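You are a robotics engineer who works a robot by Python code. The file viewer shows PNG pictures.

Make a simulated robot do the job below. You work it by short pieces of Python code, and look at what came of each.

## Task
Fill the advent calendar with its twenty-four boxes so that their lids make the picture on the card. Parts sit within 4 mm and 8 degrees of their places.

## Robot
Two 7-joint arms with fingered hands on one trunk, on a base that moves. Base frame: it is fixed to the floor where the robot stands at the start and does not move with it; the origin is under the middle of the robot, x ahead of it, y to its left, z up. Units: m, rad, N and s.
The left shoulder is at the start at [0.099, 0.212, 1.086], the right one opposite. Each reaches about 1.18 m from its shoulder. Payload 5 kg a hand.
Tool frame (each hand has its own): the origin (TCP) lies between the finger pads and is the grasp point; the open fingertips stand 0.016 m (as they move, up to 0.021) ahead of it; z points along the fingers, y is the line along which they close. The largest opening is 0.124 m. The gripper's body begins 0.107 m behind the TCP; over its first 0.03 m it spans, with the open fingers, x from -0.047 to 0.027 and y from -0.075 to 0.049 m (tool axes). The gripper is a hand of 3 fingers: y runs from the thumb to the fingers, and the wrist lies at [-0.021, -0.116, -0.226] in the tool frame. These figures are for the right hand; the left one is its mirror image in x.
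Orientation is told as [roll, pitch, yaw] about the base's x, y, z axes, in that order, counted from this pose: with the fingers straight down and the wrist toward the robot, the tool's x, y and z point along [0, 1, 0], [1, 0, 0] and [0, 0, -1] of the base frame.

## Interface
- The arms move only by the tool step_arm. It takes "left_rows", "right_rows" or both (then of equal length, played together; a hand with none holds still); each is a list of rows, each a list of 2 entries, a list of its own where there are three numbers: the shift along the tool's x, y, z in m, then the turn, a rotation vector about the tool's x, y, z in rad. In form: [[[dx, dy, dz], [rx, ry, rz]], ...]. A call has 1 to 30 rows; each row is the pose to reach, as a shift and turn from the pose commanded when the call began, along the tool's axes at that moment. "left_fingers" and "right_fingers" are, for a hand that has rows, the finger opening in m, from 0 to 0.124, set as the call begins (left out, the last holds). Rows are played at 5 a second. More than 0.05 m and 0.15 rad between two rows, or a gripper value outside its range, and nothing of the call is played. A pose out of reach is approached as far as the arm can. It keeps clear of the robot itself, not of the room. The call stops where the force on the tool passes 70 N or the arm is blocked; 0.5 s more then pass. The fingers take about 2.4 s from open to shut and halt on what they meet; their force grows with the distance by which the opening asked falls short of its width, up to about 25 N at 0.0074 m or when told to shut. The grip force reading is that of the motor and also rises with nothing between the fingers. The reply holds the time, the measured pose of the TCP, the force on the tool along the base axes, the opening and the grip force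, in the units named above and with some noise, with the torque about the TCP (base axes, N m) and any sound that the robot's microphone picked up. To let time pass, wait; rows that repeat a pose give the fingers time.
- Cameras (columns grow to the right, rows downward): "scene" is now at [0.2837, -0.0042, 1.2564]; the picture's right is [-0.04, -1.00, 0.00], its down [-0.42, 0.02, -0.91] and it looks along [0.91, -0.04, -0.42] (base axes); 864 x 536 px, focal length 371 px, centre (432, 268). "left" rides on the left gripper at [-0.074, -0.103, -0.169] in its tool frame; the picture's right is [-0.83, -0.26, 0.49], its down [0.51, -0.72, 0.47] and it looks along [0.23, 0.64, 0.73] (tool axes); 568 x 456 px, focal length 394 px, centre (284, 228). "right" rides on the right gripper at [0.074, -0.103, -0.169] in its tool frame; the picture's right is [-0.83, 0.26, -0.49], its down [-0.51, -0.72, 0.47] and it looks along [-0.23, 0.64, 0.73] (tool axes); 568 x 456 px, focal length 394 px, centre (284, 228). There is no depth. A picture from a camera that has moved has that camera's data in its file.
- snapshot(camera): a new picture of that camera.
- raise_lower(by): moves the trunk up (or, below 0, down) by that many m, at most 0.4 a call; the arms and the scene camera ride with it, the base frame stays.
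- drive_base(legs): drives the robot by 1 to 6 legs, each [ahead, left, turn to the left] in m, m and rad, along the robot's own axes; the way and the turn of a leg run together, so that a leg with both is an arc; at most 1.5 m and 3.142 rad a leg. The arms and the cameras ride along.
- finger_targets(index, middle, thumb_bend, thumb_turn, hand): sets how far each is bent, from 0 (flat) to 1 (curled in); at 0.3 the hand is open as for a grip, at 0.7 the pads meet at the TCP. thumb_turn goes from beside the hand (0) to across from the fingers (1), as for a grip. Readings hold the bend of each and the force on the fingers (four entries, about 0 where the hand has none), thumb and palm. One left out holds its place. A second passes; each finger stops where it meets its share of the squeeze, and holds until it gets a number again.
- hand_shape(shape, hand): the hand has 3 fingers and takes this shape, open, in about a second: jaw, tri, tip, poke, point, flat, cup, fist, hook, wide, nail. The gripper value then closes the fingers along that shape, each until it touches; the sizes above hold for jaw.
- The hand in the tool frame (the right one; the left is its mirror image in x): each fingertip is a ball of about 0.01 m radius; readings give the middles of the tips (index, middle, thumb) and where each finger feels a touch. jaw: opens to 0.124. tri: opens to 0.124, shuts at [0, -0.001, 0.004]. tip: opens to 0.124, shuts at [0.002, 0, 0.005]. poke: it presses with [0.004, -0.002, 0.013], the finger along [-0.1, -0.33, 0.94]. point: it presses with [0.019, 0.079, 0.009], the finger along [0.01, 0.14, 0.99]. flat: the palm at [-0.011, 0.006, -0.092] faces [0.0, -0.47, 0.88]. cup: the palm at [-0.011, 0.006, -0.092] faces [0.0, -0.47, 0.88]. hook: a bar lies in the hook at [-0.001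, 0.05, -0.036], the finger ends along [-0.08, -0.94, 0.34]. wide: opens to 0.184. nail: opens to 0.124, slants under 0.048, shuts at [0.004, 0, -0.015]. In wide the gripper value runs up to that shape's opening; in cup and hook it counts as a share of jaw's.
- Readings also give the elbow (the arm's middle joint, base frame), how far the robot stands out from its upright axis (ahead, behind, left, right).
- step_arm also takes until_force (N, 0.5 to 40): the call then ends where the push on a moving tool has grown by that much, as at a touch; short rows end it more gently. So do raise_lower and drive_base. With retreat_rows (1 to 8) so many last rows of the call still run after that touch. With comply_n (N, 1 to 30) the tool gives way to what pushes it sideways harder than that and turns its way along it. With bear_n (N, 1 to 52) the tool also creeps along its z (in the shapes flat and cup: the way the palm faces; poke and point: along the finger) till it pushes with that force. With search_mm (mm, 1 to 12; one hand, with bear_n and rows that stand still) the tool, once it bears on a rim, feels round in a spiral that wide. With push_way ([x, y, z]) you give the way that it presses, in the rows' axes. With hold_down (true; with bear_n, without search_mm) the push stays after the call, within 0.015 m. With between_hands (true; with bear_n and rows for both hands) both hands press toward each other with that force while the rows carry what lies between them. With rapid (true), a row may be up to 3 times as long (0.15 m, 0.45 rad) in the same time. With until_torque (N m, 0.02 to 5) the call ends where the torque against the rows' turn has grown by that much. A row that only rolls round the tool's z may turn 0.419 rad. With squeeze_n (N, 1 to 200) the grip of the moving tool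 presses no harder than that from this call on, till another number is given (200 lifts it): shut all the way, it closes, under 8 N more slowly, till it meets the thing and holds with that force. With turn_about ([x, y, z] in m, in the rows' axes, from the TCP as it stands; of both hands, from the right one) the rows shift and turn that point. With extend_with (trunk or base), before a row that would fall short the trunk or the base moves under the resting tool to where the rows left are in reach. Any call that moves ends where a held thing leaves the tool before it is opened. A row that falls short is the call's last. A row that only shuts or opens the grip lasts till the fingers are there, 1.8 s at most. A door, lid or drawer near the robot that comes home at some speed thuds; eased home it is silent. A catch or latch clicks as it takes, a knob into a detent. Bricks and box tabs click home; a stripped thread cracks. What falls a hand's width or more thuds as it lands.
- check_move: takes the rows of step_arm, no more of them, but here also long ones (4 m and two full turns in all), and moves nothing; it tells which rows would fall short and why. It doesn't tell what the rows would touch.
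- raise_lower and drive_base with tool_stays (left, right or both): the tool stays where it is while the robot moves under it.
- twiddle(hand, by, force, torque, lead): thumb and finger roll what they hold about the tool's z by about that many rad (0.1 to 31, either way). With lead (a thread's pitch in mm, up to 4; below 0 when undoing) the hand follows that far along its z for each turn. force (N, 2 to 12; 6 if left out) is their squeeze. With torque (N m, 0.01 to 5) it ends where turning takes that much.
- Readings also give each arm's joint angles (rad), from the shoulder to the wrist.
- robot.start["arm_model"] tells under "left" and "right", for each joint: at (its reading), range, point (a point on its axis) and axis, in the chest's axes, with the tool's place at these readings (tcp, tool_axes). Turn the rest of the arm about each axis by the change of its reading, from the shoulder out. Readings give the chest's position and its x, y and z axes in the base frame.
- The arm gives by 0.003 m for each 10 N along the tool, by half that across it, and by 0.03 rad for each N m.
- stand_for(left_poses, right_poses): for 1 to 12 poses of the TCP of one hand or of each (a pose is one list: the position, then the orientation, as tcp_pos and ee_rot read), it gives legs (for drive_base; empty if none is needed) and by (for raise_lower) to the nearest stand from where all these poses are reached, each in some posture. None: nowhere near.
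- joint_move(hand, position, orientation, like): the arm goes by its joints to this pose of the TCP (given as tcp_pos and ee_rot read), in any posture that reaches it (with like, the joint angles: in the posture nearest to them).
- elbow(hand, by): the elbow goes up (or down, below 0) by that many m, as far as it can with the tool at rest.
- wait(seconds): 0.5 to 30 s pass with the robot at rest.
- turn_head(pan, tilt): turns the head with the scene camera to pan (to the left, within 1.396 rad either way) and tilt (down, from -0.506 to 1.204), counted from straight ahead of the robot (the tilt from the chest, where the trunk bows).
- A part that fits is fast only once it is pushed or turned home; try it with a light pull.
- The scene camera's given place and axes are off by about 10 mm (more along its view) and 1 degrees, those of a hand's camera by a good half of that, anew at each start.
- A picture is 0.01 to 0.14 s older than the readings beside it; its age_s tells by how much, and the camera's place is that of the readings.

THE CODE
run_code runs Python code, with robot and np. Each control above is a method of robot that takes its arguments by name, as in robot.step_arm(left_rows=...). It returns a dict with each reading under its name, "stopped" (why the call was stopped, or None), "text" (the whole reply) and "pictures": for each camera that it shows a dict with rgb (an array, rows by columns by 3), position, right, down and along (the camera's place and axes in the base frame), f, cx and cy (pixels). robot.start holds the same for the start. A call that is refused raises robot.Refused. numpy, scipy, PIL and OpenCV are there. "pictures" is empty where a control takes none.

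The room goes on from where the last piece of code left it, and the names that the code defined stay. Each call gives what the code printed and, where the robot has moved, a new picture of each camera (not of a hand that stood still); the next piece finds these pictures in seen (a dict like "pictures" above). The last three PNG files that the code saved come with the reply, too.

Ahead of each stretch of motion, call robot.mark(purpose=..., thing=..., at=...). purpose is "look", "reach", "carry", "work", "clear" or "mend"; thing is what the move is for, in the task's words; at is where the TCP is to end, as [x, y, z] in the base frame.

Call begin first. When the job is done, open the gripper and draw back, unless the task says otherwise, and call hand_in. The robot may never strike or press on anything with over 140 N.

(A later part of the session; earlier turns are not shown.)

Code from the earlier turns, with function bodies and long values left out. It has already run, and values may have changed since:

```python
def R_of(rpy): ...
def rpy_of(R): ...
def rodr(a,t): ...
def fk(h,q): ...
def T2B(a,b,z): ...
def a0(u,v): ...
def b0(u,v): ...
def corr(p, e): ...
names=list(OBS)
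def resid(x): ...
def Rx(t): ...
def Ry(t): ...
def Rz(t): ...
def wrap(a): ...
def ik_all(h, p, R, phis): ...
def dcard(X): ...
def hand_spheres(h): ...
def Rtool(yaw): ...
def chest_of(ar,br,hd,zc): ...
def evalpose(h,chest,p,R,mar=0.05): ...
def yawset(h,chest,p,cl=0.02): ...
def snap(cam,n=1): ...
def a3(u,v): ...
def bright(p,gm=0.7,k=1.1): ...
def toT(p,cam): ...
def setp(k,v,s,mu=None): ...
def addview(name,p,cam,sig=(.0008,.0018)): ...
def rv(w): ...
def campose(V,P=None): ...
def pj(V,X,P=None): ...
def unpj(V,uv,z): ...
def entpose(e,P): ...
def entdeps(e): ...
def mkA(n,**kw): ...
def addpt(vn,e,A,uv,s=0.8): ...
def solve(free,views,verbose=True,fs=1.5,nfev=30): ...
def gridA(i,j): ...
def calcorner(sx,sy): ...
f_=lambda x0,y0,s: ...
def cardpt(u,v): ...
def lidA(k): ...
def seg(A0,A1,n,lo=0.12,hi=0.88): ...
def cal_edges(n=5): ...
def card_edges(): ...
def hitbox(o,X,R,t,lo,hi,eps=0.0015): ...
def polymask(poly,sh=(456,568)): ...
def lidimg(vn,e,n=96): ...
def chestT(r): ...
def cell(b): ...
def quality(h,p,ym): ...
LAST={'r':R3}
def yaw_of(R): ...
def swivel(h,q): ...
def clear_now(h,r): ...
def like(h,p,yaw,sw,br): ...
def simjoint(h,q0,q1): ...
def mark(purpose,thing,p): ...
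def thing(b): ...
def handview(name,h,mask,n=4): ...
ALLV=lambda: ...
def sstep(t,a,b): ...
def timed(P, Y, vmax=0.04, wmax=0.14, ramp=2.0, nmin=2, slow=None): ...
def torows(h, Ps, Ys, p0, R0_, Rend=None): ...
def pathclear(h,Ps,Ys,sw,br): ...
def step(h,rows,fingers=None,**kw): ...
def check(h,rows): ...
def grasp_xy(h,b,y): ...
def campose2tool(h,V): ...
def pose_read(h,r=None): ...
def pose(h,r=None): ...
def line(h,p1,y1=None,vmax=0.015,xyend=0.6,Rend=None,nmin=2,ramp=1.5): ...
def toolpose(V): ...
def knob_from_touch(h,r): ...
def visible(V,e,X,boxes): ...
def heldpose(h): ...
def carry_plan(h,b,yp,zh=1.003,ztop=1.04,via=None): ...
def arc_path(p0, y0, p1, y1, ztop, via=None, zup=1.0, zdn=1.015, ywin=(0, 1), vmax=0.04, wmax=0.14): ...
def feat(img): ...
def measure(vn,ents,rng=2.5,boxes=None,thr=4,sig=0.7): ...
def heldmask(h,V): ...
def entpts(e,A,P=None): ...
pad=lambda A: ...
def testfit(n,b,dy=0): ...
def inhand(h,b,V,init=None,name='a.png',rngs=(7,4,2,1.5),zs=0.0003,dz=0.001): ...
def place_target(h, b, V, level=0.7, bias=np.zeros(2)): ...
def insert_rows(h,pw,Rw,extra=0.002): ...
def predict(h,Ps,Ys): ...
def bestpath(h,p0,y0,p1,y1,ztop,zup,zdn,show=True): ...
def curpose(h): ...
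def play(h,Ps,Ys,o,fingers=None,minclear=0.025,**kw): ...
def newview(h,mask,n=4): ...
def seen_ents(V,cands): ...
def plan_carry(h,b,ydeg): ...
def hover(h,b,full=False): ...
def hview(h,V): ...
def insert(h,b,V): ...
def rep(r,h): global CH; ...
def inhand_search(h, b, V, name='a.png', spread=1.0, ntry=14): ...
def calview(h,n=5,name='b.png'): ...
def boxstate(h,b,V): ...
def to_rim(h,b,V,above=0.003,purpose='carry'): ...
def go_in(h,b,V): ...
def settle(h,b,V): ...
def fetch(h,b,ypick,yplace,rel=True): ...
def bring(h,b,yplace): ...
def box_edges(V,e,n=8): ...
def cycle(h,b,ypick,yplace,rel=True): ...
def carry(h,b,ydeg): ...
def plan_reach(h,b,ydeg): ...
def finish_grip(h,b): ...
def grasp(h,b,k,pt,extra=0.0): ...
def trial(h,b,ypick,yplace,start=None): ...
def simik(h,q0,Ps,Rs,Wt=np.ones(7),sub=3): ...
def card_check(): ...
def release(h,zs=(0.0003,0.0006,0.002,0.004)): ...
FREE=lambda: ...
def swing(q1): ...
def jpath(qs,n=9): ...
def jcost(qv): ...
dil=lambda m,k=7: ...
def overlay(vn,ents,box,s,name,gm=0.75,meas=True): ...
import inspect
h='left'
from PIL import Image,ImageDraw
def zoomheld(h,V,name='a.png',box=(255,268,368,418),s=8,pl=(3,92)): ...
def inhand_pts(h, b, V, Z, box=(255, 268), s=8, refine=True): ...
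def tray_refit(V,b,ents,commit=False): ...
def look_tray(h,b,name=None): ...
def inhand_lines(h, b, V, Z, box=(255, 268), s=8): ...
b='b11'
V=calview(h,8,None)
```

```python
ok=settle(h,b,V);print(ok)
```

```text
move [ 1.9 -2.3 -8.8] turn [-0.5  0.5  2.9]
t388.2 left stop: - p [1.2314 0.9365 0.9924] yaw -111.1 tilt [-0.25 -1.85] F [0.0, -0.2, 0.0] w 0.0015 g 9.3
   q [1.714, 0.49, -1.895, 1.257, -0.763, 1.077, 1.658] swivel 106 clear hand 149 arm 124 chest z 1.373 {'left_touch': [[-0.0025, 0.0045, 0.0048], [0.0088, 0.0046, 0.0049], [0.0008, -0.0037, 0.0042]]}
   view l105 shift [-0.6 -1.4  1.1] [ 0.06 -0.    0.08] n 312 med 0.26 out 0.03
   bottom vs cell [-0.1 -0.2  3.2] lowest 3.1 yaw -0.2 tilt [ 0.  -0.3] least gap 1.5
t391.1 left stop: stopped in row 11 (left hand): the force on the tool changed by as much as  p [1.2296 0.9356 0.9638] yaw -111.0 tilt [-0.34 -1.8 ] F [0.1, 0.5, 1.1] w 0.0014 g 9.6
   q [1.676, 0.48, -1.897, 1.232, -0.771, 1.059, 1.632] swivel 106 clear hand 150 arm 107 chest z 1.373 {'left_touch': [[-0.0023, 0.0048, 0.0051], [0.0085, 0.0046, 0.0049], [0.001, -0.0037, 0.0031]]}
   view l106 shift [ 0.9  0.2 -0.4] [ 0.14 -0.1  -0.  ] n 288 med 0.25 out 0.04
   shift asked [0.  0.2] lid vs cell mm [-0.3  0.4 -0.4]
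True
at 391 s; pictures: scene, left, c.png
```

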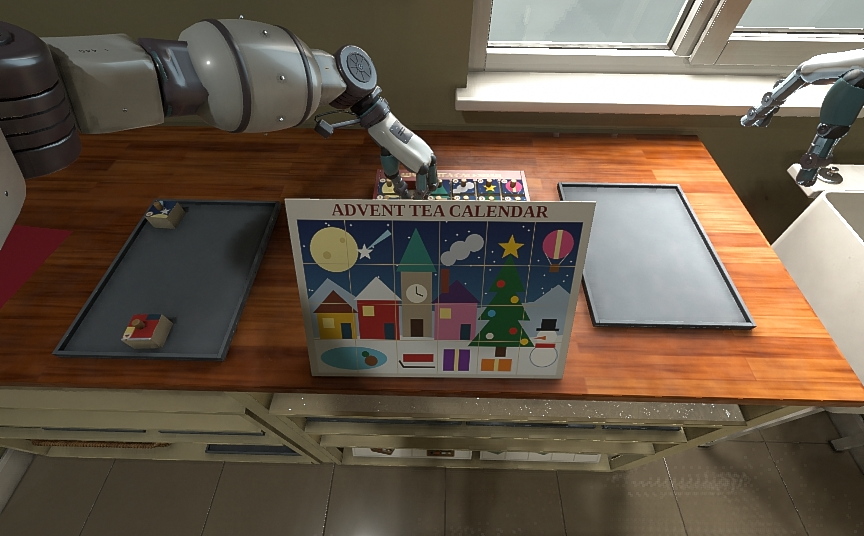

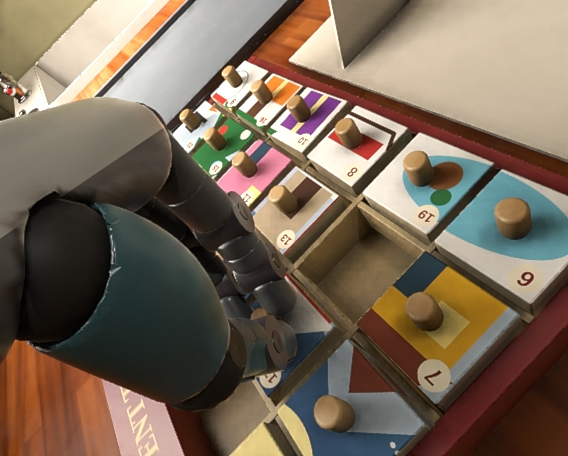

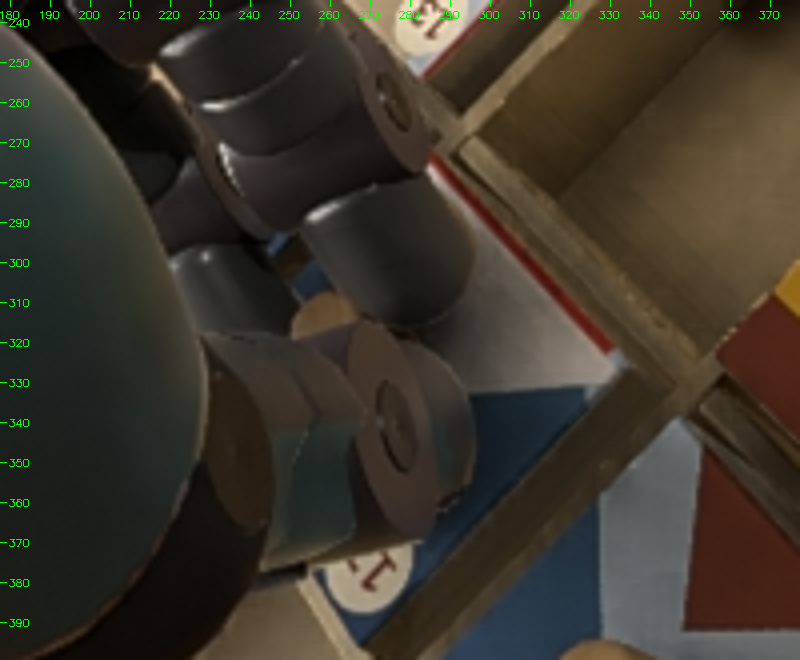

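```python
S={}
for yp in (-55,-62,-70):
    S[yp]=trial('left','b21',yp,yp-96)
print('---')
for yp in (-50,-58,-25):
    trial('left','b01',yp,yp-89,start=S[-62])
```

```text
b21 pick -55
   plan: rows 19 bow 0.00 ywin (0, 1) | clear hand 65 arm 113 | swivel 90..107 end 94 | margins [0.91 0.79 0.33 0.95 1.62 0.94 0.76] err 0.0
      q [ 2.02  1.75 -2.23  2.   -1.23  0.79  2.18] max step 0.11
   place -151
   plan: rows 20 bow 0.05 ywin (0, 1) | clear hand 63 arm 98 | swivel 88..111 end 111 | margins [0.89 0.77 0.35 0.91 1.62 0.56 0.76] err 0.0
      q [ 1.72  0.37 -1.97  1.21 -0.8   1.4   1.15] max step 0.11
b21 pick -62
   plan: rows 19 bow 0.00 ywin (0, 1) | clear hand 69 arm 113 | swivel 91..107 end 95 | margins [0.95 0.82 0.36 0.95 1.7  0.94 0.89] err 0.0
      q [ 1.98  1.72 -2.21  1.96 -1.15  0.85  2.02] max step 0.10
   place -158
   plan: rows 20 bow 0.05 ywin (0, 1) | clear hand 61 arm 96 | swivel 89..111 end 111 | margins [0.92 0.74 0.37 0.89 1.7  0.49 0.9 ] err 0.0
      q [ 1.71  0.34 -1.97  1.19 -0.83  1.47  1.06] max step 0.11
b21 pick -70
   plan: rows 19 bow 0.00 ywin (0, 1) | clear hand 73 arm 113 | swivel 92..107 end 96 | margins [0.98 0.86 0.39 0.95 1.77 0.94 1.03] err 0.0
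      q [ 1.95  1.68 -2.18  1.92 -1.07  0.91  1.87] max step 0.10
   place -166
   plan: rows 20 bow 0.05 ywin (0, 1) | clear hand 59 arm 95 | swivel 90..111 end 111 | margins [0.95 0.71 0.4  0.86 1.77 0.42 1.05] err 0.0
      q [ 1.71  0.31 -1.96  1.16 -0.87  1.54  0.96] max step 0.11
---
b01 pick -50
   plan: rows 19 bow 0.00 ywin (0, 1) | clear hand 139 arm 101 | swivel 105..111 end 108 | margins [1.11 0.74 0.48 0.87 2.04 0.52 1.11] err 0.0
      q [ 1.77  1.14 -2.07  1.17 -0.67  0.84  1.85] max step 0.08
   place -139
   plan: rows 21 bow 0.00 ywin (0, 1) | clear hand 220 arm 82 | swivel 104..110 end 110 | margins [1.07 0.57 0.48 0.37 2.11 0.44 1.07] err 0.0
      q [ 1.64  0.17 -1.93  0.67 -0.73  1.54  1.09] max step 0.10
b01 pick -58
   plan: rows 19 bow 0.00 ywin (0, 1) | clear hand 139 arm 101 | swivel 105..111 end 108 | margins [1.13 0.74 0.52 0.79 2.04 0.52 1.26] err 0.0
      q [ 1.73  1.11 -2.04  1.09 -0.63  0.95  1.7 ] max step 0.08
   place -147
   plan: rows 21 bow 0.00 ywin (0, 1) | clear hand 216 arm 75 | swivel 104..111 end 111 | margins [1.1  0.52 0.51 0.28 2.1  0.35 1.23] err 0.0
      q [ 1.63  0.11 -1.95  0.58 -0.76  1.64  0.96] max step 0.10
b01 pick -25
   plan: rows 21 bow 0.00 ywin (0, 1) | clear hand 138 arm 102 | swivel 106..111 end 111 | margins [0.95 0.74 0.28 0.89 1.87 0.52 0.47] err 0.0
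      q [ 1.93  1.2  -2.27  1.37 -0.95  0.51  2.48] max step 0.13
   place -114
   plan: rows 21 bow 0.00 ywin (0, 1) | clear hand 167 arm 106 | swivel 106..111 end 108 | margins [0.89 0.73 0.27 0.63 1.84 0.76 0.45] err 0.0
      q [ 1.66  0.33 -1.91  0.93 -0.71  1.21  1.49] max step 0.09
at 391 s; pictures: none, as the robot has not moved
```

```python
b='b21'
V,ok=cycle('left',b,-58,-154)
```

```text
0.3, 0.3, 0.97], 'right_finger forces': [0.0, 0.0, 0.0, 0.0, 0.1, 0.0], 'right_fingertips': [[0.0091, 0.0707, 0.0044], [-0.0163, 0.0711, 0.0053], [0.0, -0.0715, 0.0027]], 'right_joint angles': [2.004, 1.506, -1.806, 1.887, -1.817, 1.007, -2.688], 'right_elbow': [0.6057, -0.163, 1.3796], 'trunk travel left (down, up)': [-0.554, 0.01], 'robot x, y, heading': [0.9275, 0.4431, -0.596], 'stands out': [0.713, 0.26, 0.769, 0.762], 'chest position': [0.9231, 0.4516, 1.3726], 'chest axes': [[0.8152, -0.5569, -0.1594], [0.5641, 0.8257, 0.0001], [0.1315, -0.09, 0.9872]], 'head pan, tilt': [0.0, 0.948]}
   view l107 shift [ 0.7 -0.1  0.1] knob in tool [2.8 1.4] TCP over lid 17.3 med 0.28 out 0.07
   refit b21 knob [2.8 1.4] -> [2.8 1.3] z 959.4->959.2 med 0.28->0.30 out 0.07->0.07 n 56 d [-0.5  0.1  0.4]
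t399.9 left stop: - p [0.9313 1.3895 0.9596] yaw -58.0 tilt [-0.03 -0.24] F [0.1, -0.2, -0.3] w 0.0006 g 7.1
   q [1.955, 1.731, -2.183, 1.979, -1.178, 0.805, 2.094] swivel 95 clear hand 238 arm 360 chest z 1.373 {'stopped': None, 'text': "clock: 399.9\nleft_tcp_pos: [1.5543, 0.6188, 0.9576]\nleft_ee_rot: [-0.002, -0.001, -1.613]\nleft_ft_force: [0.1, -0.2, -0.3]\nleft_mean force: [0.2, 0.12, -0.21]\nleft_torque: [-0.01, -0.04, 0.03]\nleft_grip_width: 0.0006\nleft_grasp_force: 7.1\nleft_shape: jaw\nleft_bend: [0.7, 0.71, 0.68, 1.0]\nleft_finger forces: [4.3, 4.0, 0.1, 0.1, 6.4, 0.1]\nleft_fingertips: [[-0.0085, 0.0107, 0.0046], [0.0153, 0.0063, 0.0052], [-0.0015, -0.0129, 0.0027]]\nleft_touch: [[-0.003, 0.0066, 0.004], [0.0085, 0.0029, 0.005], [0.0007, -0.0048, 0.0033]]\nleft_joint angles: [1.955, 1.731, -2.183, 1.979, -1.178, 0.805, 2.094]\nleft_elbow: [1.2949, 1.0305, 1.3438]\nright_tcp_pos: [1.1361, -0.3448, 1.1683]\nright_ee_rot: [-0.007, -0.003, -0.6]\nright_ft_force: [0.0, 0.4, -0.1]\nright_mean force: [0.02, 0.31, -0.15]\nright_torque: [0.02, 0.04, -0.04]\nright_grip_width: 0.1238\nright_grasp_force: 0.0\nright_shape: jaw\nright_bend: [0.3, 0.3, 0.3, 0.97]\nright_finger forces: [0.1, 0.0, 0.0, 0.0, 0.0, 0.0]\nright_fingertips: [[0.0091, 0.0707, 0.0044], [-0.0163, 0.0711, 0.0053], [0.0, -0.0715, 0.0027]]\nright_joint angles: [2.004, 1.506, -1.806, 1.887, -1.817, 1.007, -2.688]\nright_elbow: [0.6057, -0.163, 1.3796]\nleft joints allow a turn about the tool's z of: [5.585, -0.524]\ntrunk travel left (down, up): [-0.554, 0.01]\nrobot x, y, heading: [0.9275, 0.4431, -0.596]\nstands out: [0.713, 0.26, 0.769, 0.762]\nchest position: [0.9235, 0.4515, 1.3726]\nchest axes: [[0.8151, -0.5569, -0.1598], [0.5642, 0.8257, 0.0], [0.1319, -0.0901, 0.9872]]\nhead pan, tilt: [0.0,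 0.948]", 'clock': 399.9, 'left_tcp_pos': [1.5543, 0.6188, 0.9576], 'left_ee_rot': [-0.002, -0.001, -1.613], 'left_ft_force': [0.1, -0.2, -0.3], 'left_torque': [-0.01, -0.04, 0.03], 'left_grip_width': 0.0006, 'left_grasp_force': 7.1, 'left_shape': 'jaw', 'left_bend': [0.7, 0.71, 0.68, 1.0], 'left_finger forces': [4.3, 4.0, 0.1, 0.1, 6.4, 0.1], 'left_fingertips': [[-0.0085, 0.0107, 0.0046], [0.0153, 0.0063, 0.0052], [-0.0015, -0.0129, 0.0027]], 'left_touch': [[-0.003, 0.0066, 0.004], [0.0085, 0.0029, 0.005], [0.0007, -0.0048, 0.0033]], 'left_joint angles': [1.955, 1.731, -2.183, 1.979, -1.178, 0.805, 2.094], 'left_elbow': [1.2949, 1.0305, 1.3438], 'right_tcp_pos': [1.1361, -0.3448, 1.1683], 'right_ee_rot': [-0.007, -0.003, -0.6], 'right_ft_force': [0.0, 0.4, -0.1], 'right_torque': [0.02, 0.04, -0.04], 'right_grip_width': 0.1238, 'right_grasp_force': 0.0, 'right_shape': 'jaw', 'right_bend': [0.3, 0.3, 0.3, 0.97], 'right_finger forces': [0.1, 0.0, 0.0, 0.0, 0.0, 0.0], 'right_fingertips': [[0.0091, 0.0707, 0.0044], [-0.0163, 0.0711, 0.0053], [0.0, -0.0715, 0.0027]], 'right_joint angles': [2.004, 1.506, -1.806, 1.887, -1.817, 1.007, -2.688], 'right_elbow': [0.6057, -0.163, 1.3796], 'trunk travel left (down, up)': [-0.554, 0.01], 'robot x, y, heading': [0.9275, 0.4431, -0.596], 'stands out': [0.713, 0.26, 0.769, 0.762], 'chest position': [0.9235, 0.4515, 1.3726], 'chest axes': [[0.8151, -0.5569, -0.1598], [0.5642, 0.8257, 0.0], [0.1319, -0.0901, 0.9872]], 'head pan, tilt': [0.0, 0.948]}
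   fingers [4.3, 4.0, 0.1, 0.1, 6.4, 0.1]
   place yaw -154
   plan: rows 18 bow 0.05 ywin (0, 1) | clear hand 62 arm 119 | swivel 89..109 end 109 | margins [0.95 0.78 0.4  0.94 1.66 0.52 0.83] err 0.0
   check: every row is in reach
t404.1 left stop: - p [1.1749 0.9398 1.0016] yaw -154.0 tilt [-1.31 -0.11] F [-1.3, 0.3, 0.2] w 0.0012 g 6.9
   q [1.719, 0.382, -1.894, 1.22, -0.831, 1.508, 1.155] swivel 107 clear hand 141 arm 113 chest z 1.373 {'stopped': None, 'text': "clock: 404.1\nleft_tcp_pos: [1.5, 0.1076, 1.0024]\nleft_ee_rot: [-0.007, -0.022, 2.993]\nleft_ft_force: [-1.3, 0.3, 0.2]\nleft_torque: [-0.01, -0.01, -0.02]\nleft_grip_width: 0.0012\nleft_grasp_force: 6.9\nleft_shape: jaw\nleft_bend: [0.7, 0.71, 0.69, 1.0]\nleft_finger forces: [4.0, 4.1, 0.0, 0.0, 6.3, 0.0]\nleft_fingertips: [[-0.0085, 0.0107, 0.0046], [0.0156, 0.0049, 0.0037], [-0.0015, -0.0129, 0.0027]]\nleft_touch: [[-0.0032, 0.0061, 0.0047], [0.0086, 0.003, 0.0045], [0.0012, -0.0049, 0.0038]]\nleft_joint angles: [1.719, 0.382, -1.894, 1.22, -0.831, 1.508, 1.155]\nleft_elbow: [1.5183, 0.4794, 1.354]\nright_tcp_pos: [1.136, -0.3448, 1.1682]\nright_ee_rot: [-0.007, -0.003, -0.6]\nright_ft_force: [-0.3, -0.2, 0.5]\nright_torque: [0.03, 0.0, 0.01]\nright_grip_width: 0.1238\nright_grasp_force: 0.0\nright_shape: jaw\nright_bend: [0.3, 0.3, 0.3, 0.97]\nright_finger forces: [0.1, 0.1, 0.0, 0.0, 0.0, 0.0]\nright_fingertips: [[0.0091, 0.0707, 0.0044], [-0.0163, 0.0711, 0.0053], [0.0, -0.0715, 0.0027]]\nright_joint angles: [2.002, 1.506, -1.808, 1.887, -1.817, 1.005, -2.688]\nright_elbow: [0.6074, -0.1638, 1.3806]\nleft joints allow a turn about the tool's z of: [4.363, -1.571]\ntrunk travel left (down, up): [-0.554, 0.01]\nrobot x, y, heading: [0.9275, 0.4431, -0.596]\nstands out: [0.849, 0.26, 0.452, 0.762]\nchest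 position: [0.9232, 0.4517, 1.3731]\nchest axes: [[0.8154, -0.5571, -0.1574], [0.5642, 0.8257, 0.0001], [0.1299, -0.0889, 0.9875]]\nhead pan, tilt: [0.0, 0.948]", 'clock': 404.1, 'left_tcp_pos': [1.5, 0.1076, 1.0024], 'left_ee_rot': [-0.007, -0.022, 2.993], 'left_ft_force': [-1.3, 0.3, 0.2], 'left_torque': [-0.01, -0.01, -0.02], 'left_grip_width': 0.0012, 'left_grasp_force': 6.9, 'left_shape': 'jaw', 'left_bend': [0.7, 0.71, 0.69, 1.0], 'left_finger forces': [4.0, 4.1, 0.0, 0.0, 6.3, 0.0], 'left_fingertips': [[-0.0085, 0.0107, 0.0046], [0.0156, 0.0049, 0.0037], [-0.0015, -0.0129, 0.0027]], 'left_touch': [[-0.0032, 0.0061, 0.0047], [0.0086, 0.003, 0.0045], [0.0012, -0.0049, 0.0038]], 'left_joint angles': [1.719, 0.382, -1.894, 1.22, -0.831, 1.508, 1.155], 'left_elbow': [1.5183, 0.4794, 1.354], 'right_tcp_pos': [1.136, -0.3448, 1.1682], 'right_ee_rot': [-0.007, -0.003, -0.6], 'right_ft_force': [-0.3, -0.2, 0.5], 'right_torque': [0.03, 0.0, 0.01], 'right_grip_width': 0.1238, 'right_grasp_force': 0.0, 'right_shape': 'jaw', 'right_bend': [0.3, 0.3, 0.3, 0.97], 'right_finger forces': [0.1, 0.1, 0.0, 0.0, 0.0, 0.0], 'right_fingertips': [[0.0091, 0.0707, 0.0044], [-0.0163, 0.0711, 0.0053], [0.0, -0.0715, 0.0027]], 'right_joint angles': [2.002, 1.506, -1.808, 1.887, -1.817, 1.005, -2.688], 'right_elbow': [0.6074, -0.1638, 1.3806], 'trunk travel left (down, up)': [-0.554, 0.01], 'robot x, y, heading': [0.9275, 0.4431, -0.596], 'stands out': [0.849, 0.26, 0.452, 0.762], 'chest position': [0.9232, 0.4517, 1.3731], 'chest axes': [[0.8154, -0.5571, -0.1574], [0.5642, 0.8257, 0.0001], [0.1299, -0.0889, 0.9875]], 'head pan, tilt': [0.0, 0.948]}
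   target [1.1767 0.9385 1.0035] fingers [4.0, 4.1, 0.0, 0.0, 6.3, 0.0]
   view l108 shift [ 0.1 -0.5 -0.6] [-0.01 -0.08  0.1 ] n 157 med 0.32 out 0.03
   in hand: xy [0.5 2.7] bottom [-0.3  3.9] (touch [1.7 2. ] ) z -16.5 yaw 153.4 (was 153.7) tilt [-2. -1.] score 0.58 agree 2/14 spread 0.2 n 66 med 0.26 out 0.02
   bottom vs cell [-1.5  1.8 11.2] lowest 10.4 yaw -0.0 tilt [-0.8  1.2] least gap -0.1
fit ok False
NOT YET b21
at 404 s; pictures: scene, left, b.png, a.png
```

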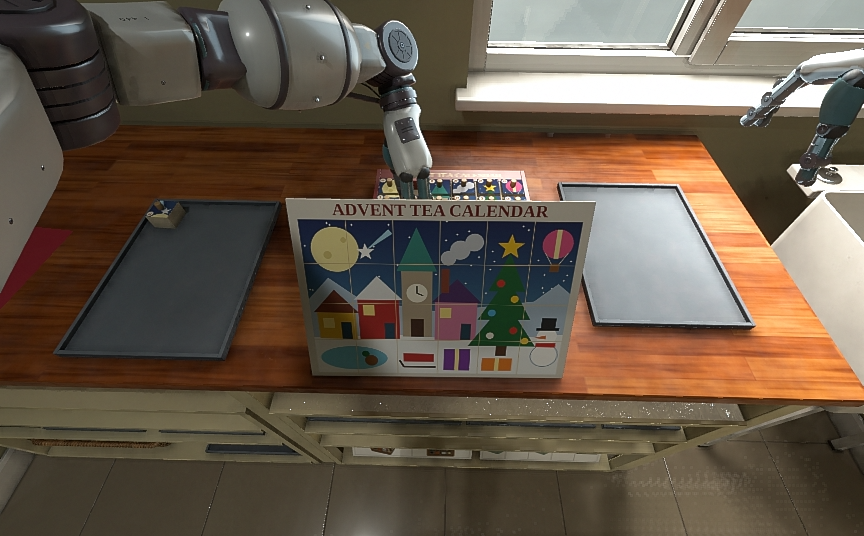

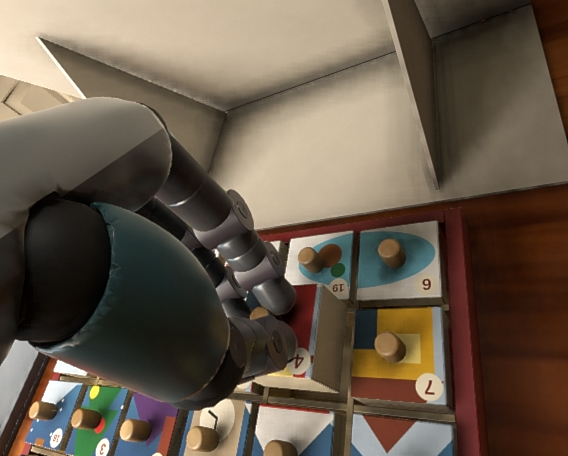

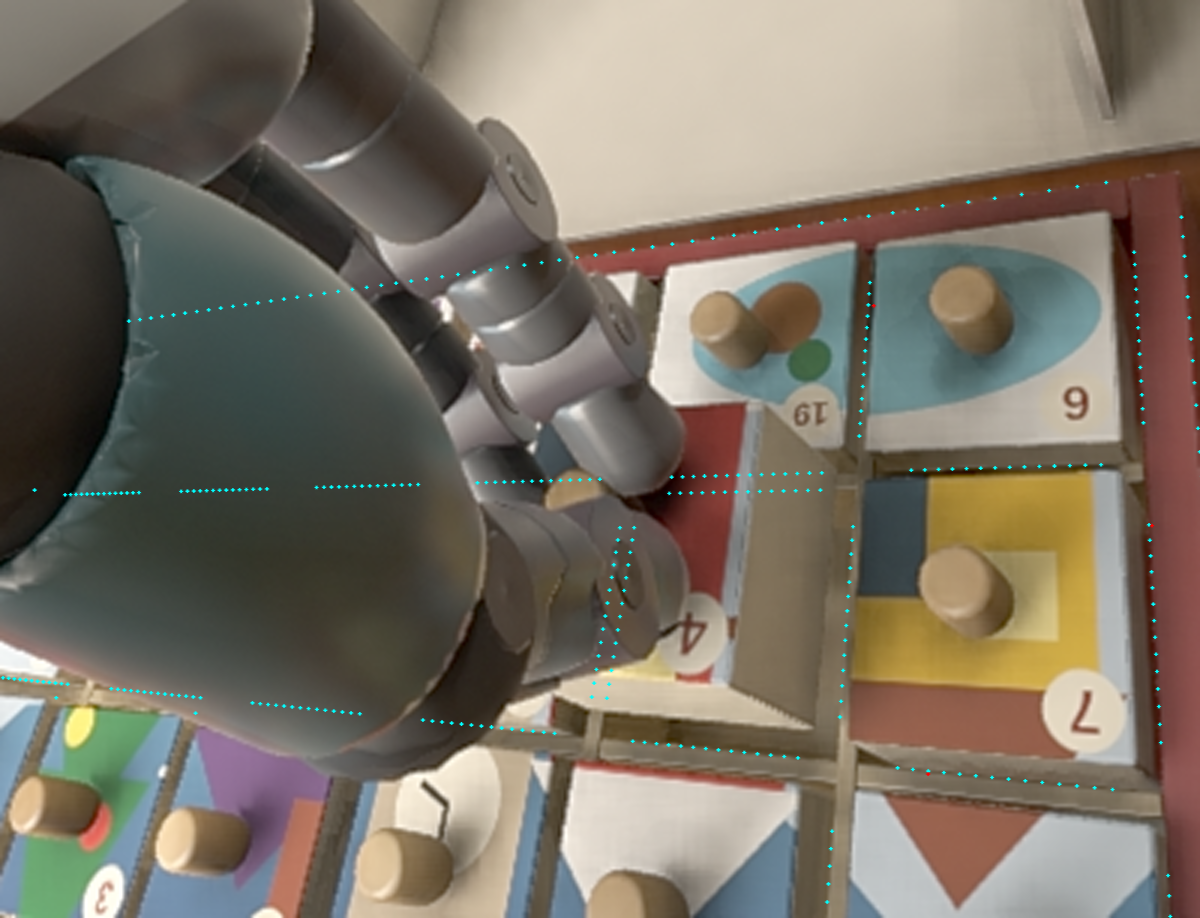

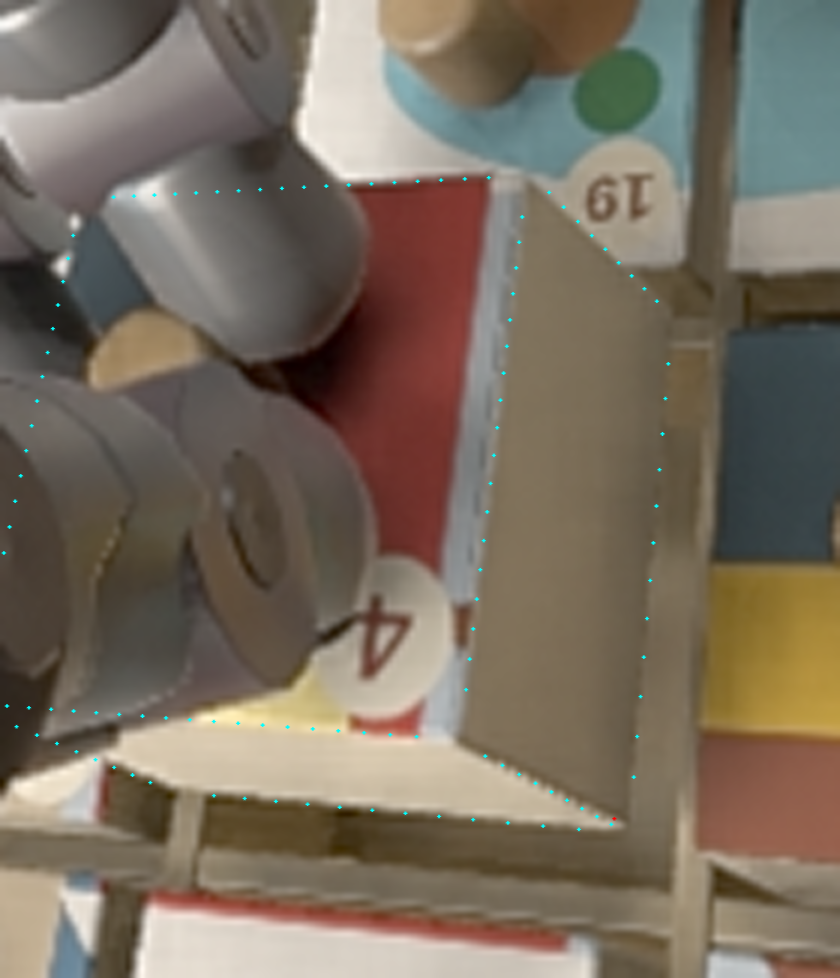

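```python
import types
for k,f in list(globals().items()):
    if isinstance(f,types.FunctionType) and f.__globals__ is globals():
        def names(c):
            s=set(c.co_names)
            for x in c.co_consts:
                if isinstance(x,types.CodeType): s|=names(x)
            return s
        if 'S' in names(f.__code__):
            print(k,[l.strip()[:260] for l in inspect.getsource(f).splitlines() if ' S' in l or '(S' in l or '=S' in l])
```

```text
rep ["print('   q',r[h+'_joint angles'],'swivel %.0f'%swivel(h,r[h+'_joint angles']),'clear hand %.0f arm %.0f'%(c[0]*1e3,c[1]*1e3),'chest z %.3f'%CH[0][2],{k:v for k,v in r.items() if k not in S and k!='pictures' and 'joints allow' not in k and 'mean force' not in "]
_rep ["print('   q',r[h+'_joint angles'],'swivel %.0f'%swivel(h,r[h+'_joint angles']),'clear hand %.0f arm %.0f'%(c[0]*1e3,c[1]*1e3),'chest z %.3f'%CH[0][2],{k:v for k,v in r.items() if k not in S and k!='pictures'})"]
at 404 s; pictures: none, as the robot has not moved
```

```python
S=set(LAST['r'])-{'left_touch','right_touch'}
ok=settle(h,b,V);print(ok)
```

```text
move [ 2.  -2.8 -7.7] turn [ 0.  -1.1 -0.1]
t405.1 left stop: - p [1.1763 0.9348 0.9946] yaw -154.3 tilt [-1.53  0.64] F [-1.5, 0.6, -0.2] w 0.0013 g 8.8
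   q [1.71, 0.363, -1.899, 1.197, -0.836, 1.517, 1.154] swivel 107 clear hand 146 arm 108 chest z 1.373 {'left_touch': [[-0.003, 0.0051, 0.0034], [0.0085, 0.0031, 0.0042], [0.0011, -0.0048, 0.0035]]}
   view l109 shift [ 0.5  1.1 -1. ] [ 0.05 -0.07  0.11] n 160 med 0.33 out 0.03
   bottom vs cell [ 0.1 -0.8  3.8] lowest 3.4 yaw -0.4 tilt [-0.5  0.4] least gap 0.8
t407.9 left stop: - p [1.1777 0.9351 0.9627] yaw -154.3 tilt [-1.57  0.69] F [0.3, 0.2, 0.8] w 0.0015 g 9.4
   q [1.679, 0.346, -1.922, 1.166, -0.841, 1.491, 1.122] swivel 108 clear hand 163 arm 90 chest z 1.373 {'left_touch': [[-0.0034, 0.0059, 0.0037], [0.0086, 0.0032, 0.0044], [0.0007, -0.0053, 0.0034]]}
   view l110 shift [-0.5  0.2 -0.6] [-0.02 -0.09  0.  ] n 116 med 0.40 out 0.06
   shift asked [0.1 0.6] lid vs cell mm [ 0.2 -1.3 -1.4]
True
at 408 s; pictures: scene, left, c.png
```

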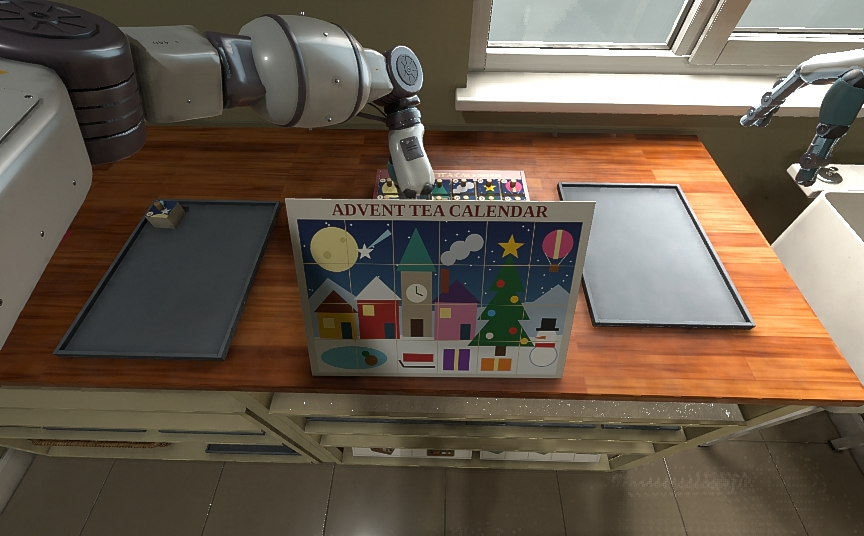

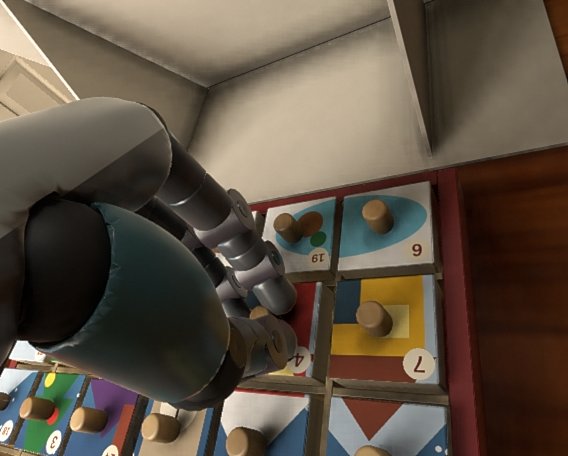

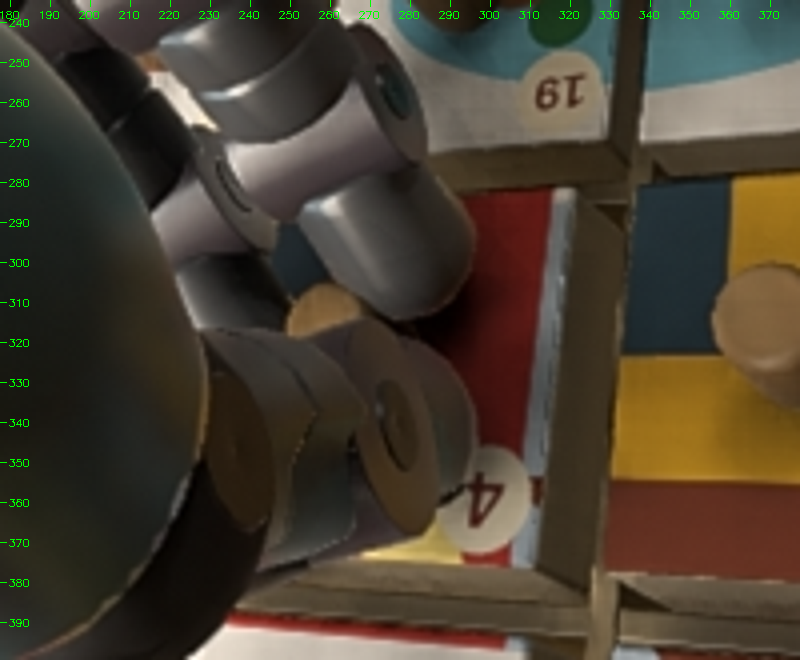

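```python
for yp in (-55,-48,-25):
    trial('left','b01',yp,yp-89)
```

```text
b01 pick -55
   plan: rows 19 bow 0.00 ywin (0, 1) | clear hand 140 arm 97 | swivel 103..108 end 106 | margins [1.17 0.77 0.57 0.82 2.01 0.53 1.19] err 0.0
      q [ 1.7   1.13 -1.99  1.12 -0.68  0.93  1.77] max step 0.08
   place -144
   plan: rows 21 bow 0.00 ywin (0, 1) | clear hand 218 arm 73 | swivel 102..108 end 108 | margins [1.13 0.54 0.57 0.31 2.07 0.37 1.16] err 0.0
      q [ 1.62  0.14 -1.9   0.61 -0.79  1.62  1.01] max step 0.10
b01 pick -48
   plan: rows 19 bow 0.00 ywin (0, 1) | clear hand 140 arm 97 | swivel 103..108 end 106 | margins [1.14 0.77 0.54 0.88 2.01 0.53 1.05] err 0.0
      q [ 1.73  1.16 -2.01  1.18 -0.72  0.83  1.91] max step 0.08
   place -137
   plan: rows 21 bow 0.00 ywin (0, 1) | clear hand 217 arm 80 | swivel 102..108 end 108 | margins [1.1  0.59 0.54 0.39 2.06 0.45 1.02] err 0.0
      q [ 1.62  0.19 -1.89  0.69 -0.77  1.53  1.13] max step 0.10
b01 pick -25
   plan: rows 21 bow 0.00 ywin (0, 1) | clear hand 140 arm 97 | swivel 104..109 end 109 | margins [1.01 0.77 0.36 0.9  1.82 0.53 0.45] err 0.0
      q [ 1.87  1.21 -2.19  1.37 -1.    0.53  2.51] max step 0.12
   place -114
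   plan: rows 21 bow 0.00 ywin (0, 1) | clear hand 167 arm 102 | swivel 104..108 end 106 | margins [0.96 0.74 0.36 0.63 1.79 0.75 0.42] err 0.0
      q [ 1.64  0.33 -1.87  0.93 -0.76  1.23  1.51] max step 0.09
at 408 s; pictures: none, as the robot has not moved
```

```python
b='b01'
V,ok=cycle('left',b,-51,-140)
```

```text
plan: rows 19 bow 0.00 ywin (0, 1) | clear hand 140 arm 97 | swivel 103..108 end 106 | margins [1.15 0.77 0.56 0.85 2.01 0.53 1.11] err 0.0
   check: every row is in reach
t410.2 left stop: - p [1.1776 0.9344 0.9661] yaw -154.2 tilt [-1.64  0.61] F [-0.3, 0.0, 1.0] w 0.0375 g 0.1
   q [1.684, 0.347, -1.92, 1.169, -0.841, 1.492, 1.126] swivel 108 clear hand 161 arm 93 chest z 1.373 {}
   plan: rows 19 bow 0.00 ywin (0, 1) | clear hand 140 arm 99 | swivel 103..108 end 106 | margins [1.15 0.77 0.56 0.85 2.01 0.53 1.11] err 0.0
   check: every row is in reach
t414.5 left stop: - p [1.2119 1.4786 0.9604] yaw -50.9 tilt [ 0.04 -0.2 ] F [0.0, -0.4, -0.1] w 0.0376 g 0.1
   q [1.707, 1.145, -1.993, 1.141, -0.7, 0.874, 1.838] swivel 106 clear hand 384 arm 414 chest z 1.375 {}
   view l111 shift [ 1.7 -0.8 -0.9] knob in tool [2.  2.6] TCP over lid 17.4 med 0.37 out 0.04
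   refit b01 knob [2.  2.6] -> [2.  2.4] z 959.5->959.3 med 0.37->0.37 out 0.04->0.02 n 57 d [-1.3  0.6  0.3]
t416.5 left stop: - p [1.2101 1.4755 0.9598] yaw -51.0 tilt [-0.06 -0.19] F [0.2, 0.7, 1.0] w 0.0043 g 6.6
   q [1.707, 1.148, -1.995, 1.15, -0.703, 0.869, 1.843] swivel 106 clear hand 381 arm 412 chest z 1.375 {'left_touch': [[-0.0021, 0.0035, 0.0055], [0.009, 0.0051, 0.0049], [0.0029, -0.0046, 0.0028]]}
   fingers [1.2, 1.2, 0.0, 0.0, 2.6, 0.0]
   place yaw -141
   plan: rows 19 bow 0.00 ywin (0, 1) | clear hand 217 arm 105 | swivel 102..108 end 108 | margins [1.13 0.6  0.56 0.41 2.08 0.41 1.08] err 0.0
   check: every row is in reach
t420.8 left stop: - p [1.2875 0.939  1.0006] yaw -140.5 tilt [-1.45 -0.88] F [-0.3, 0.1, -0.5] w 0.0019 g 7.2
   q [1.66, 0.192, -1.859, 0.689, -0.768, 1.618, 1.108] swivel 106 clear hand 245 arm 99 chest z 1.372 {'left_touch': [[-0.0005, 0.0054, 0.004], [0.01, 0.0062, 0.0048], [0.0028, -0.0043, 0.0038]]}
   target [1.2875 0.9373 1.0035] fingers [2.3, 4.9, 0.0, 0.0, 5.6, 0.0]
   view l112 shift [-0.2 -0.4  0.7] [-0.02 -0.08  0.07] n 210 med 0.21 out 0.04
   in hand: xy [0.6 3.9] bottom [0.3 3.5] (touch [2.  4.9] ) z -16.2 yaw 137.6 (was 140.2) tilt [0.1 0.9] score 0.48 agree 12/14 spread 0.6 n 52 med 0.27 out 0.08
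   bottom vs cell [-1.2  1.7 11.8] lowest 11.2 yaw -2.4 tilt [ 1.4 -0. ] least gap -0.9
fit ok True
   move [-0.2 -1.9 -8.5] turn [ 1.2  0.8 -2.4]
t421.9 left stop: - p [1.2897 0.9345 0.9919] yaw -138.1 tilt [ 0.23 -0.7 ] F [0.0, 0.0, -0.3] w 0.0019 g 7.1
   q [1.66, 0.218, -1.861, 0.745, -0.777, 1.546, 1.15] swivel 106 clear hand 249 arm 102 chest z 1.375 {'left_touch': [[-0.0006, 0.0051, 0.0041], [0.0094, 0.0056, 0.0047], [0.0024, -0.0041, 0.0034]]}
   view l113 shift [-1.   0.7  0.5] [ 0.02 -0.03  0.05] n 184 med 0.18 out 0.04
   bottom vs cell [ 1.7 -1.4  3. ] lowest 2.8 yaw -0.0 tilt [-0.2 -0.2] least gap 0.0
   move [-1.5  1.5  0.4] turn [-0.2 -0.1 -0. ]
t423.0 left stop: - p [1.2885 0.9359 0.9948] yaw -138.1 tilt [ 0.26 -0.71] F [-0.3, -0.7, 0.6] w 0.0021 g 7.0
   q [1.663, 0.227, -1.861, 0.761, -0.778, 1.541, 1.155] swivel 106 clear hand 247 arm 104 chest z 1.375 {'left_touch': [[-0.0012, 0.0052, 0.0041], [0.0084, 0.0054, 0.0053], [0.0035, -0.0036, 0.004]]}
   view l114 shift [-1.4  0.6 -0.9] [ 0.   -0.08  0.03] n 208 med 0.19 out 0.07
   bottom vs cell [ 0.3 -0.1  4.5] lowest 4.3 yaw 0.0 tilt [-0.3 -0.2] least gap 1.5
t425.9 left stop: stopped in row 11 (left hand): the force on the tool changed by as much as  p [1.2874 0.9361 0.9624] yaw -138.1 tilt [ 0.24 -0.71] F [-0.4, -0.8, 0.4] w 0.003 g 7.6
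   q [1.623, 0.209, -1.862, 0.721, -0.791, 1.531, 1.124] swivel 106 clear hand 261 arm 80 chest z 1.375 {'left_touch': [[-0.0023, 0.0043, 0.0044], [0.0096, 0.0065, 0.0051], [0.0033, -0.0038, 0.0035]]}
   view l115 shift [-1.   0.8  0.5] [-0.03 -0.01  0.01] n 142 med 0.20 out 0.08
   shift asked [-0.   0.2] lid vs cell mm [-0.7  0.2 -0.1]
SEATED b01
at 426 s; pictures: scene, left, b.png, a.png, c.png
```

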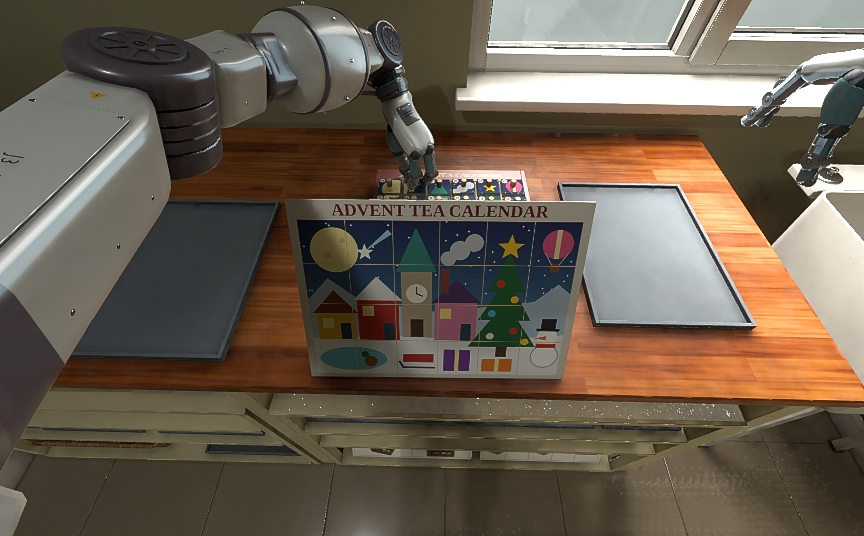

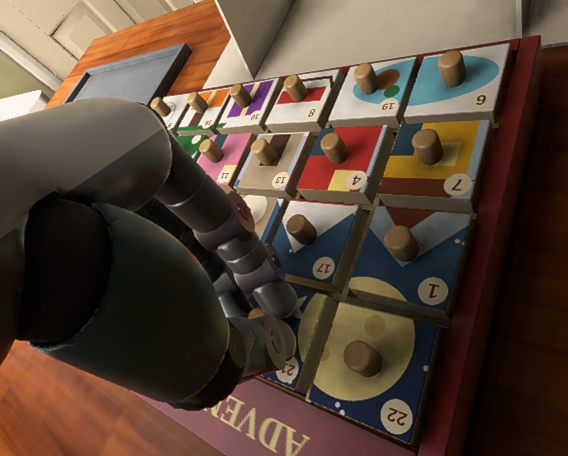

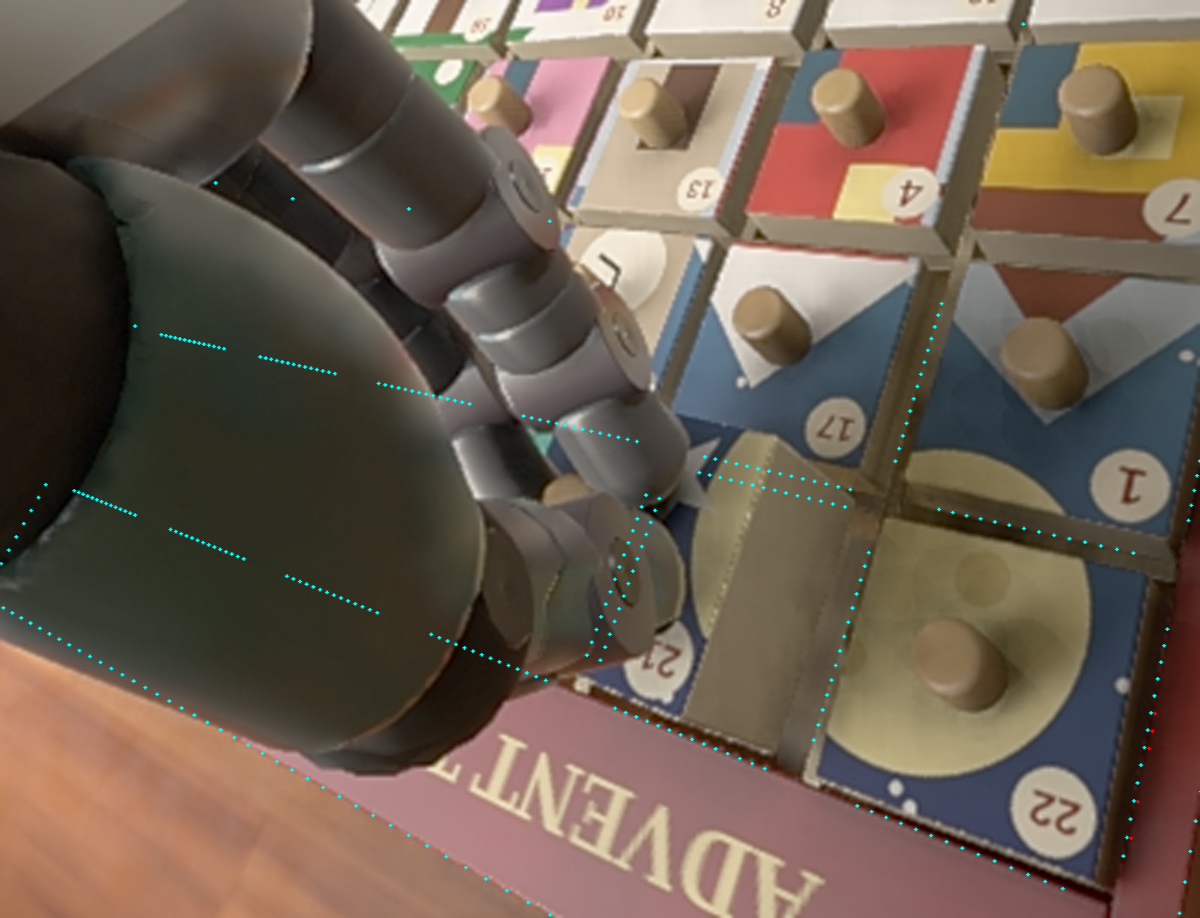

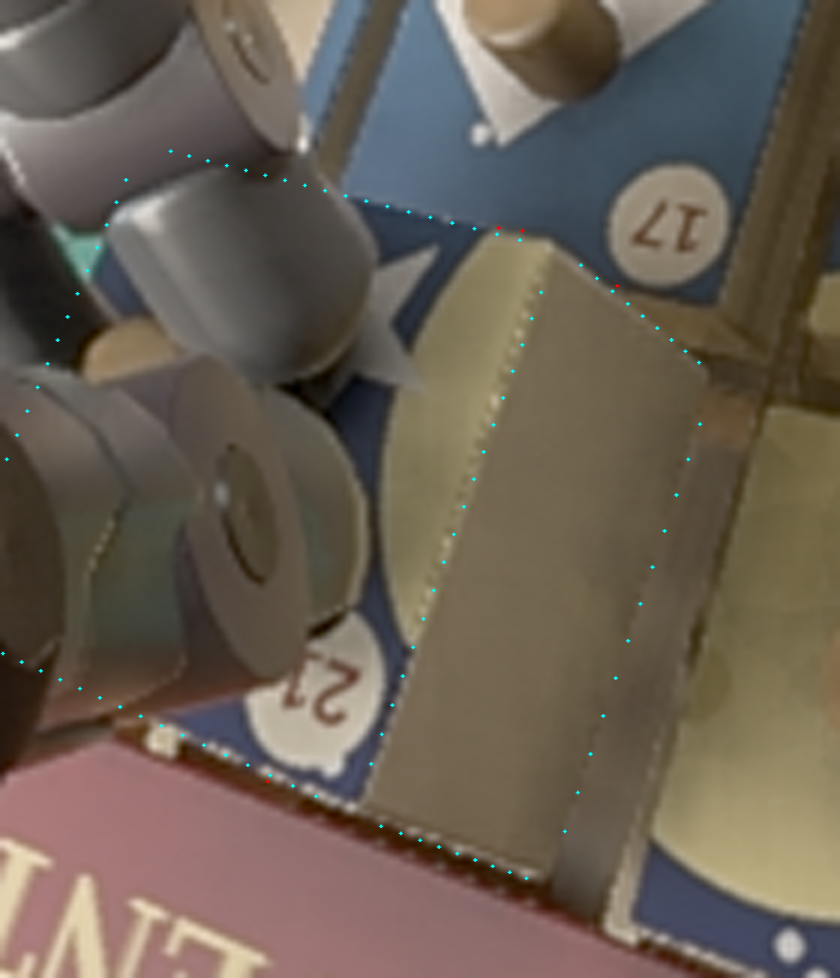

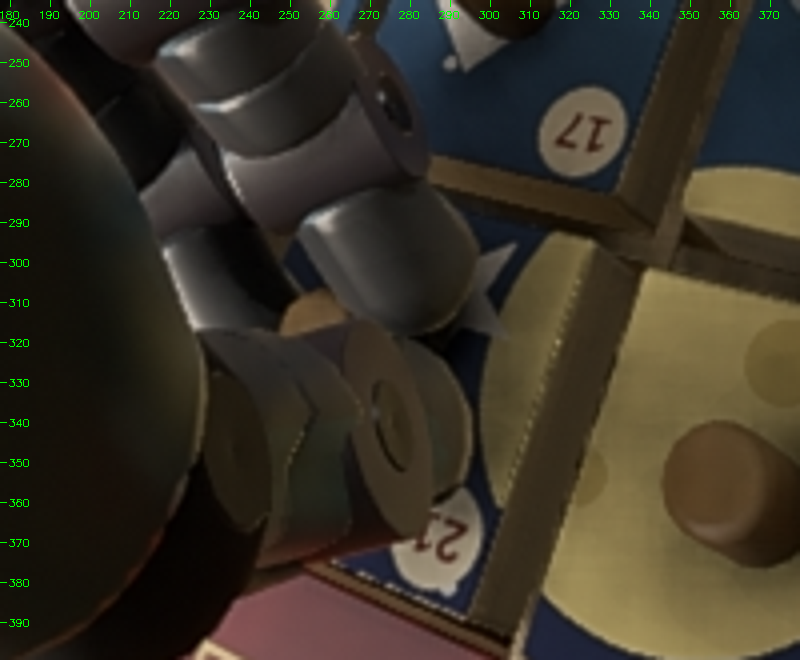

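```python
Image.fromarray(robot.start['pictures']['left']['rgb']).save('a.png')
```

```text
at 426 s; pictures: a.png
```

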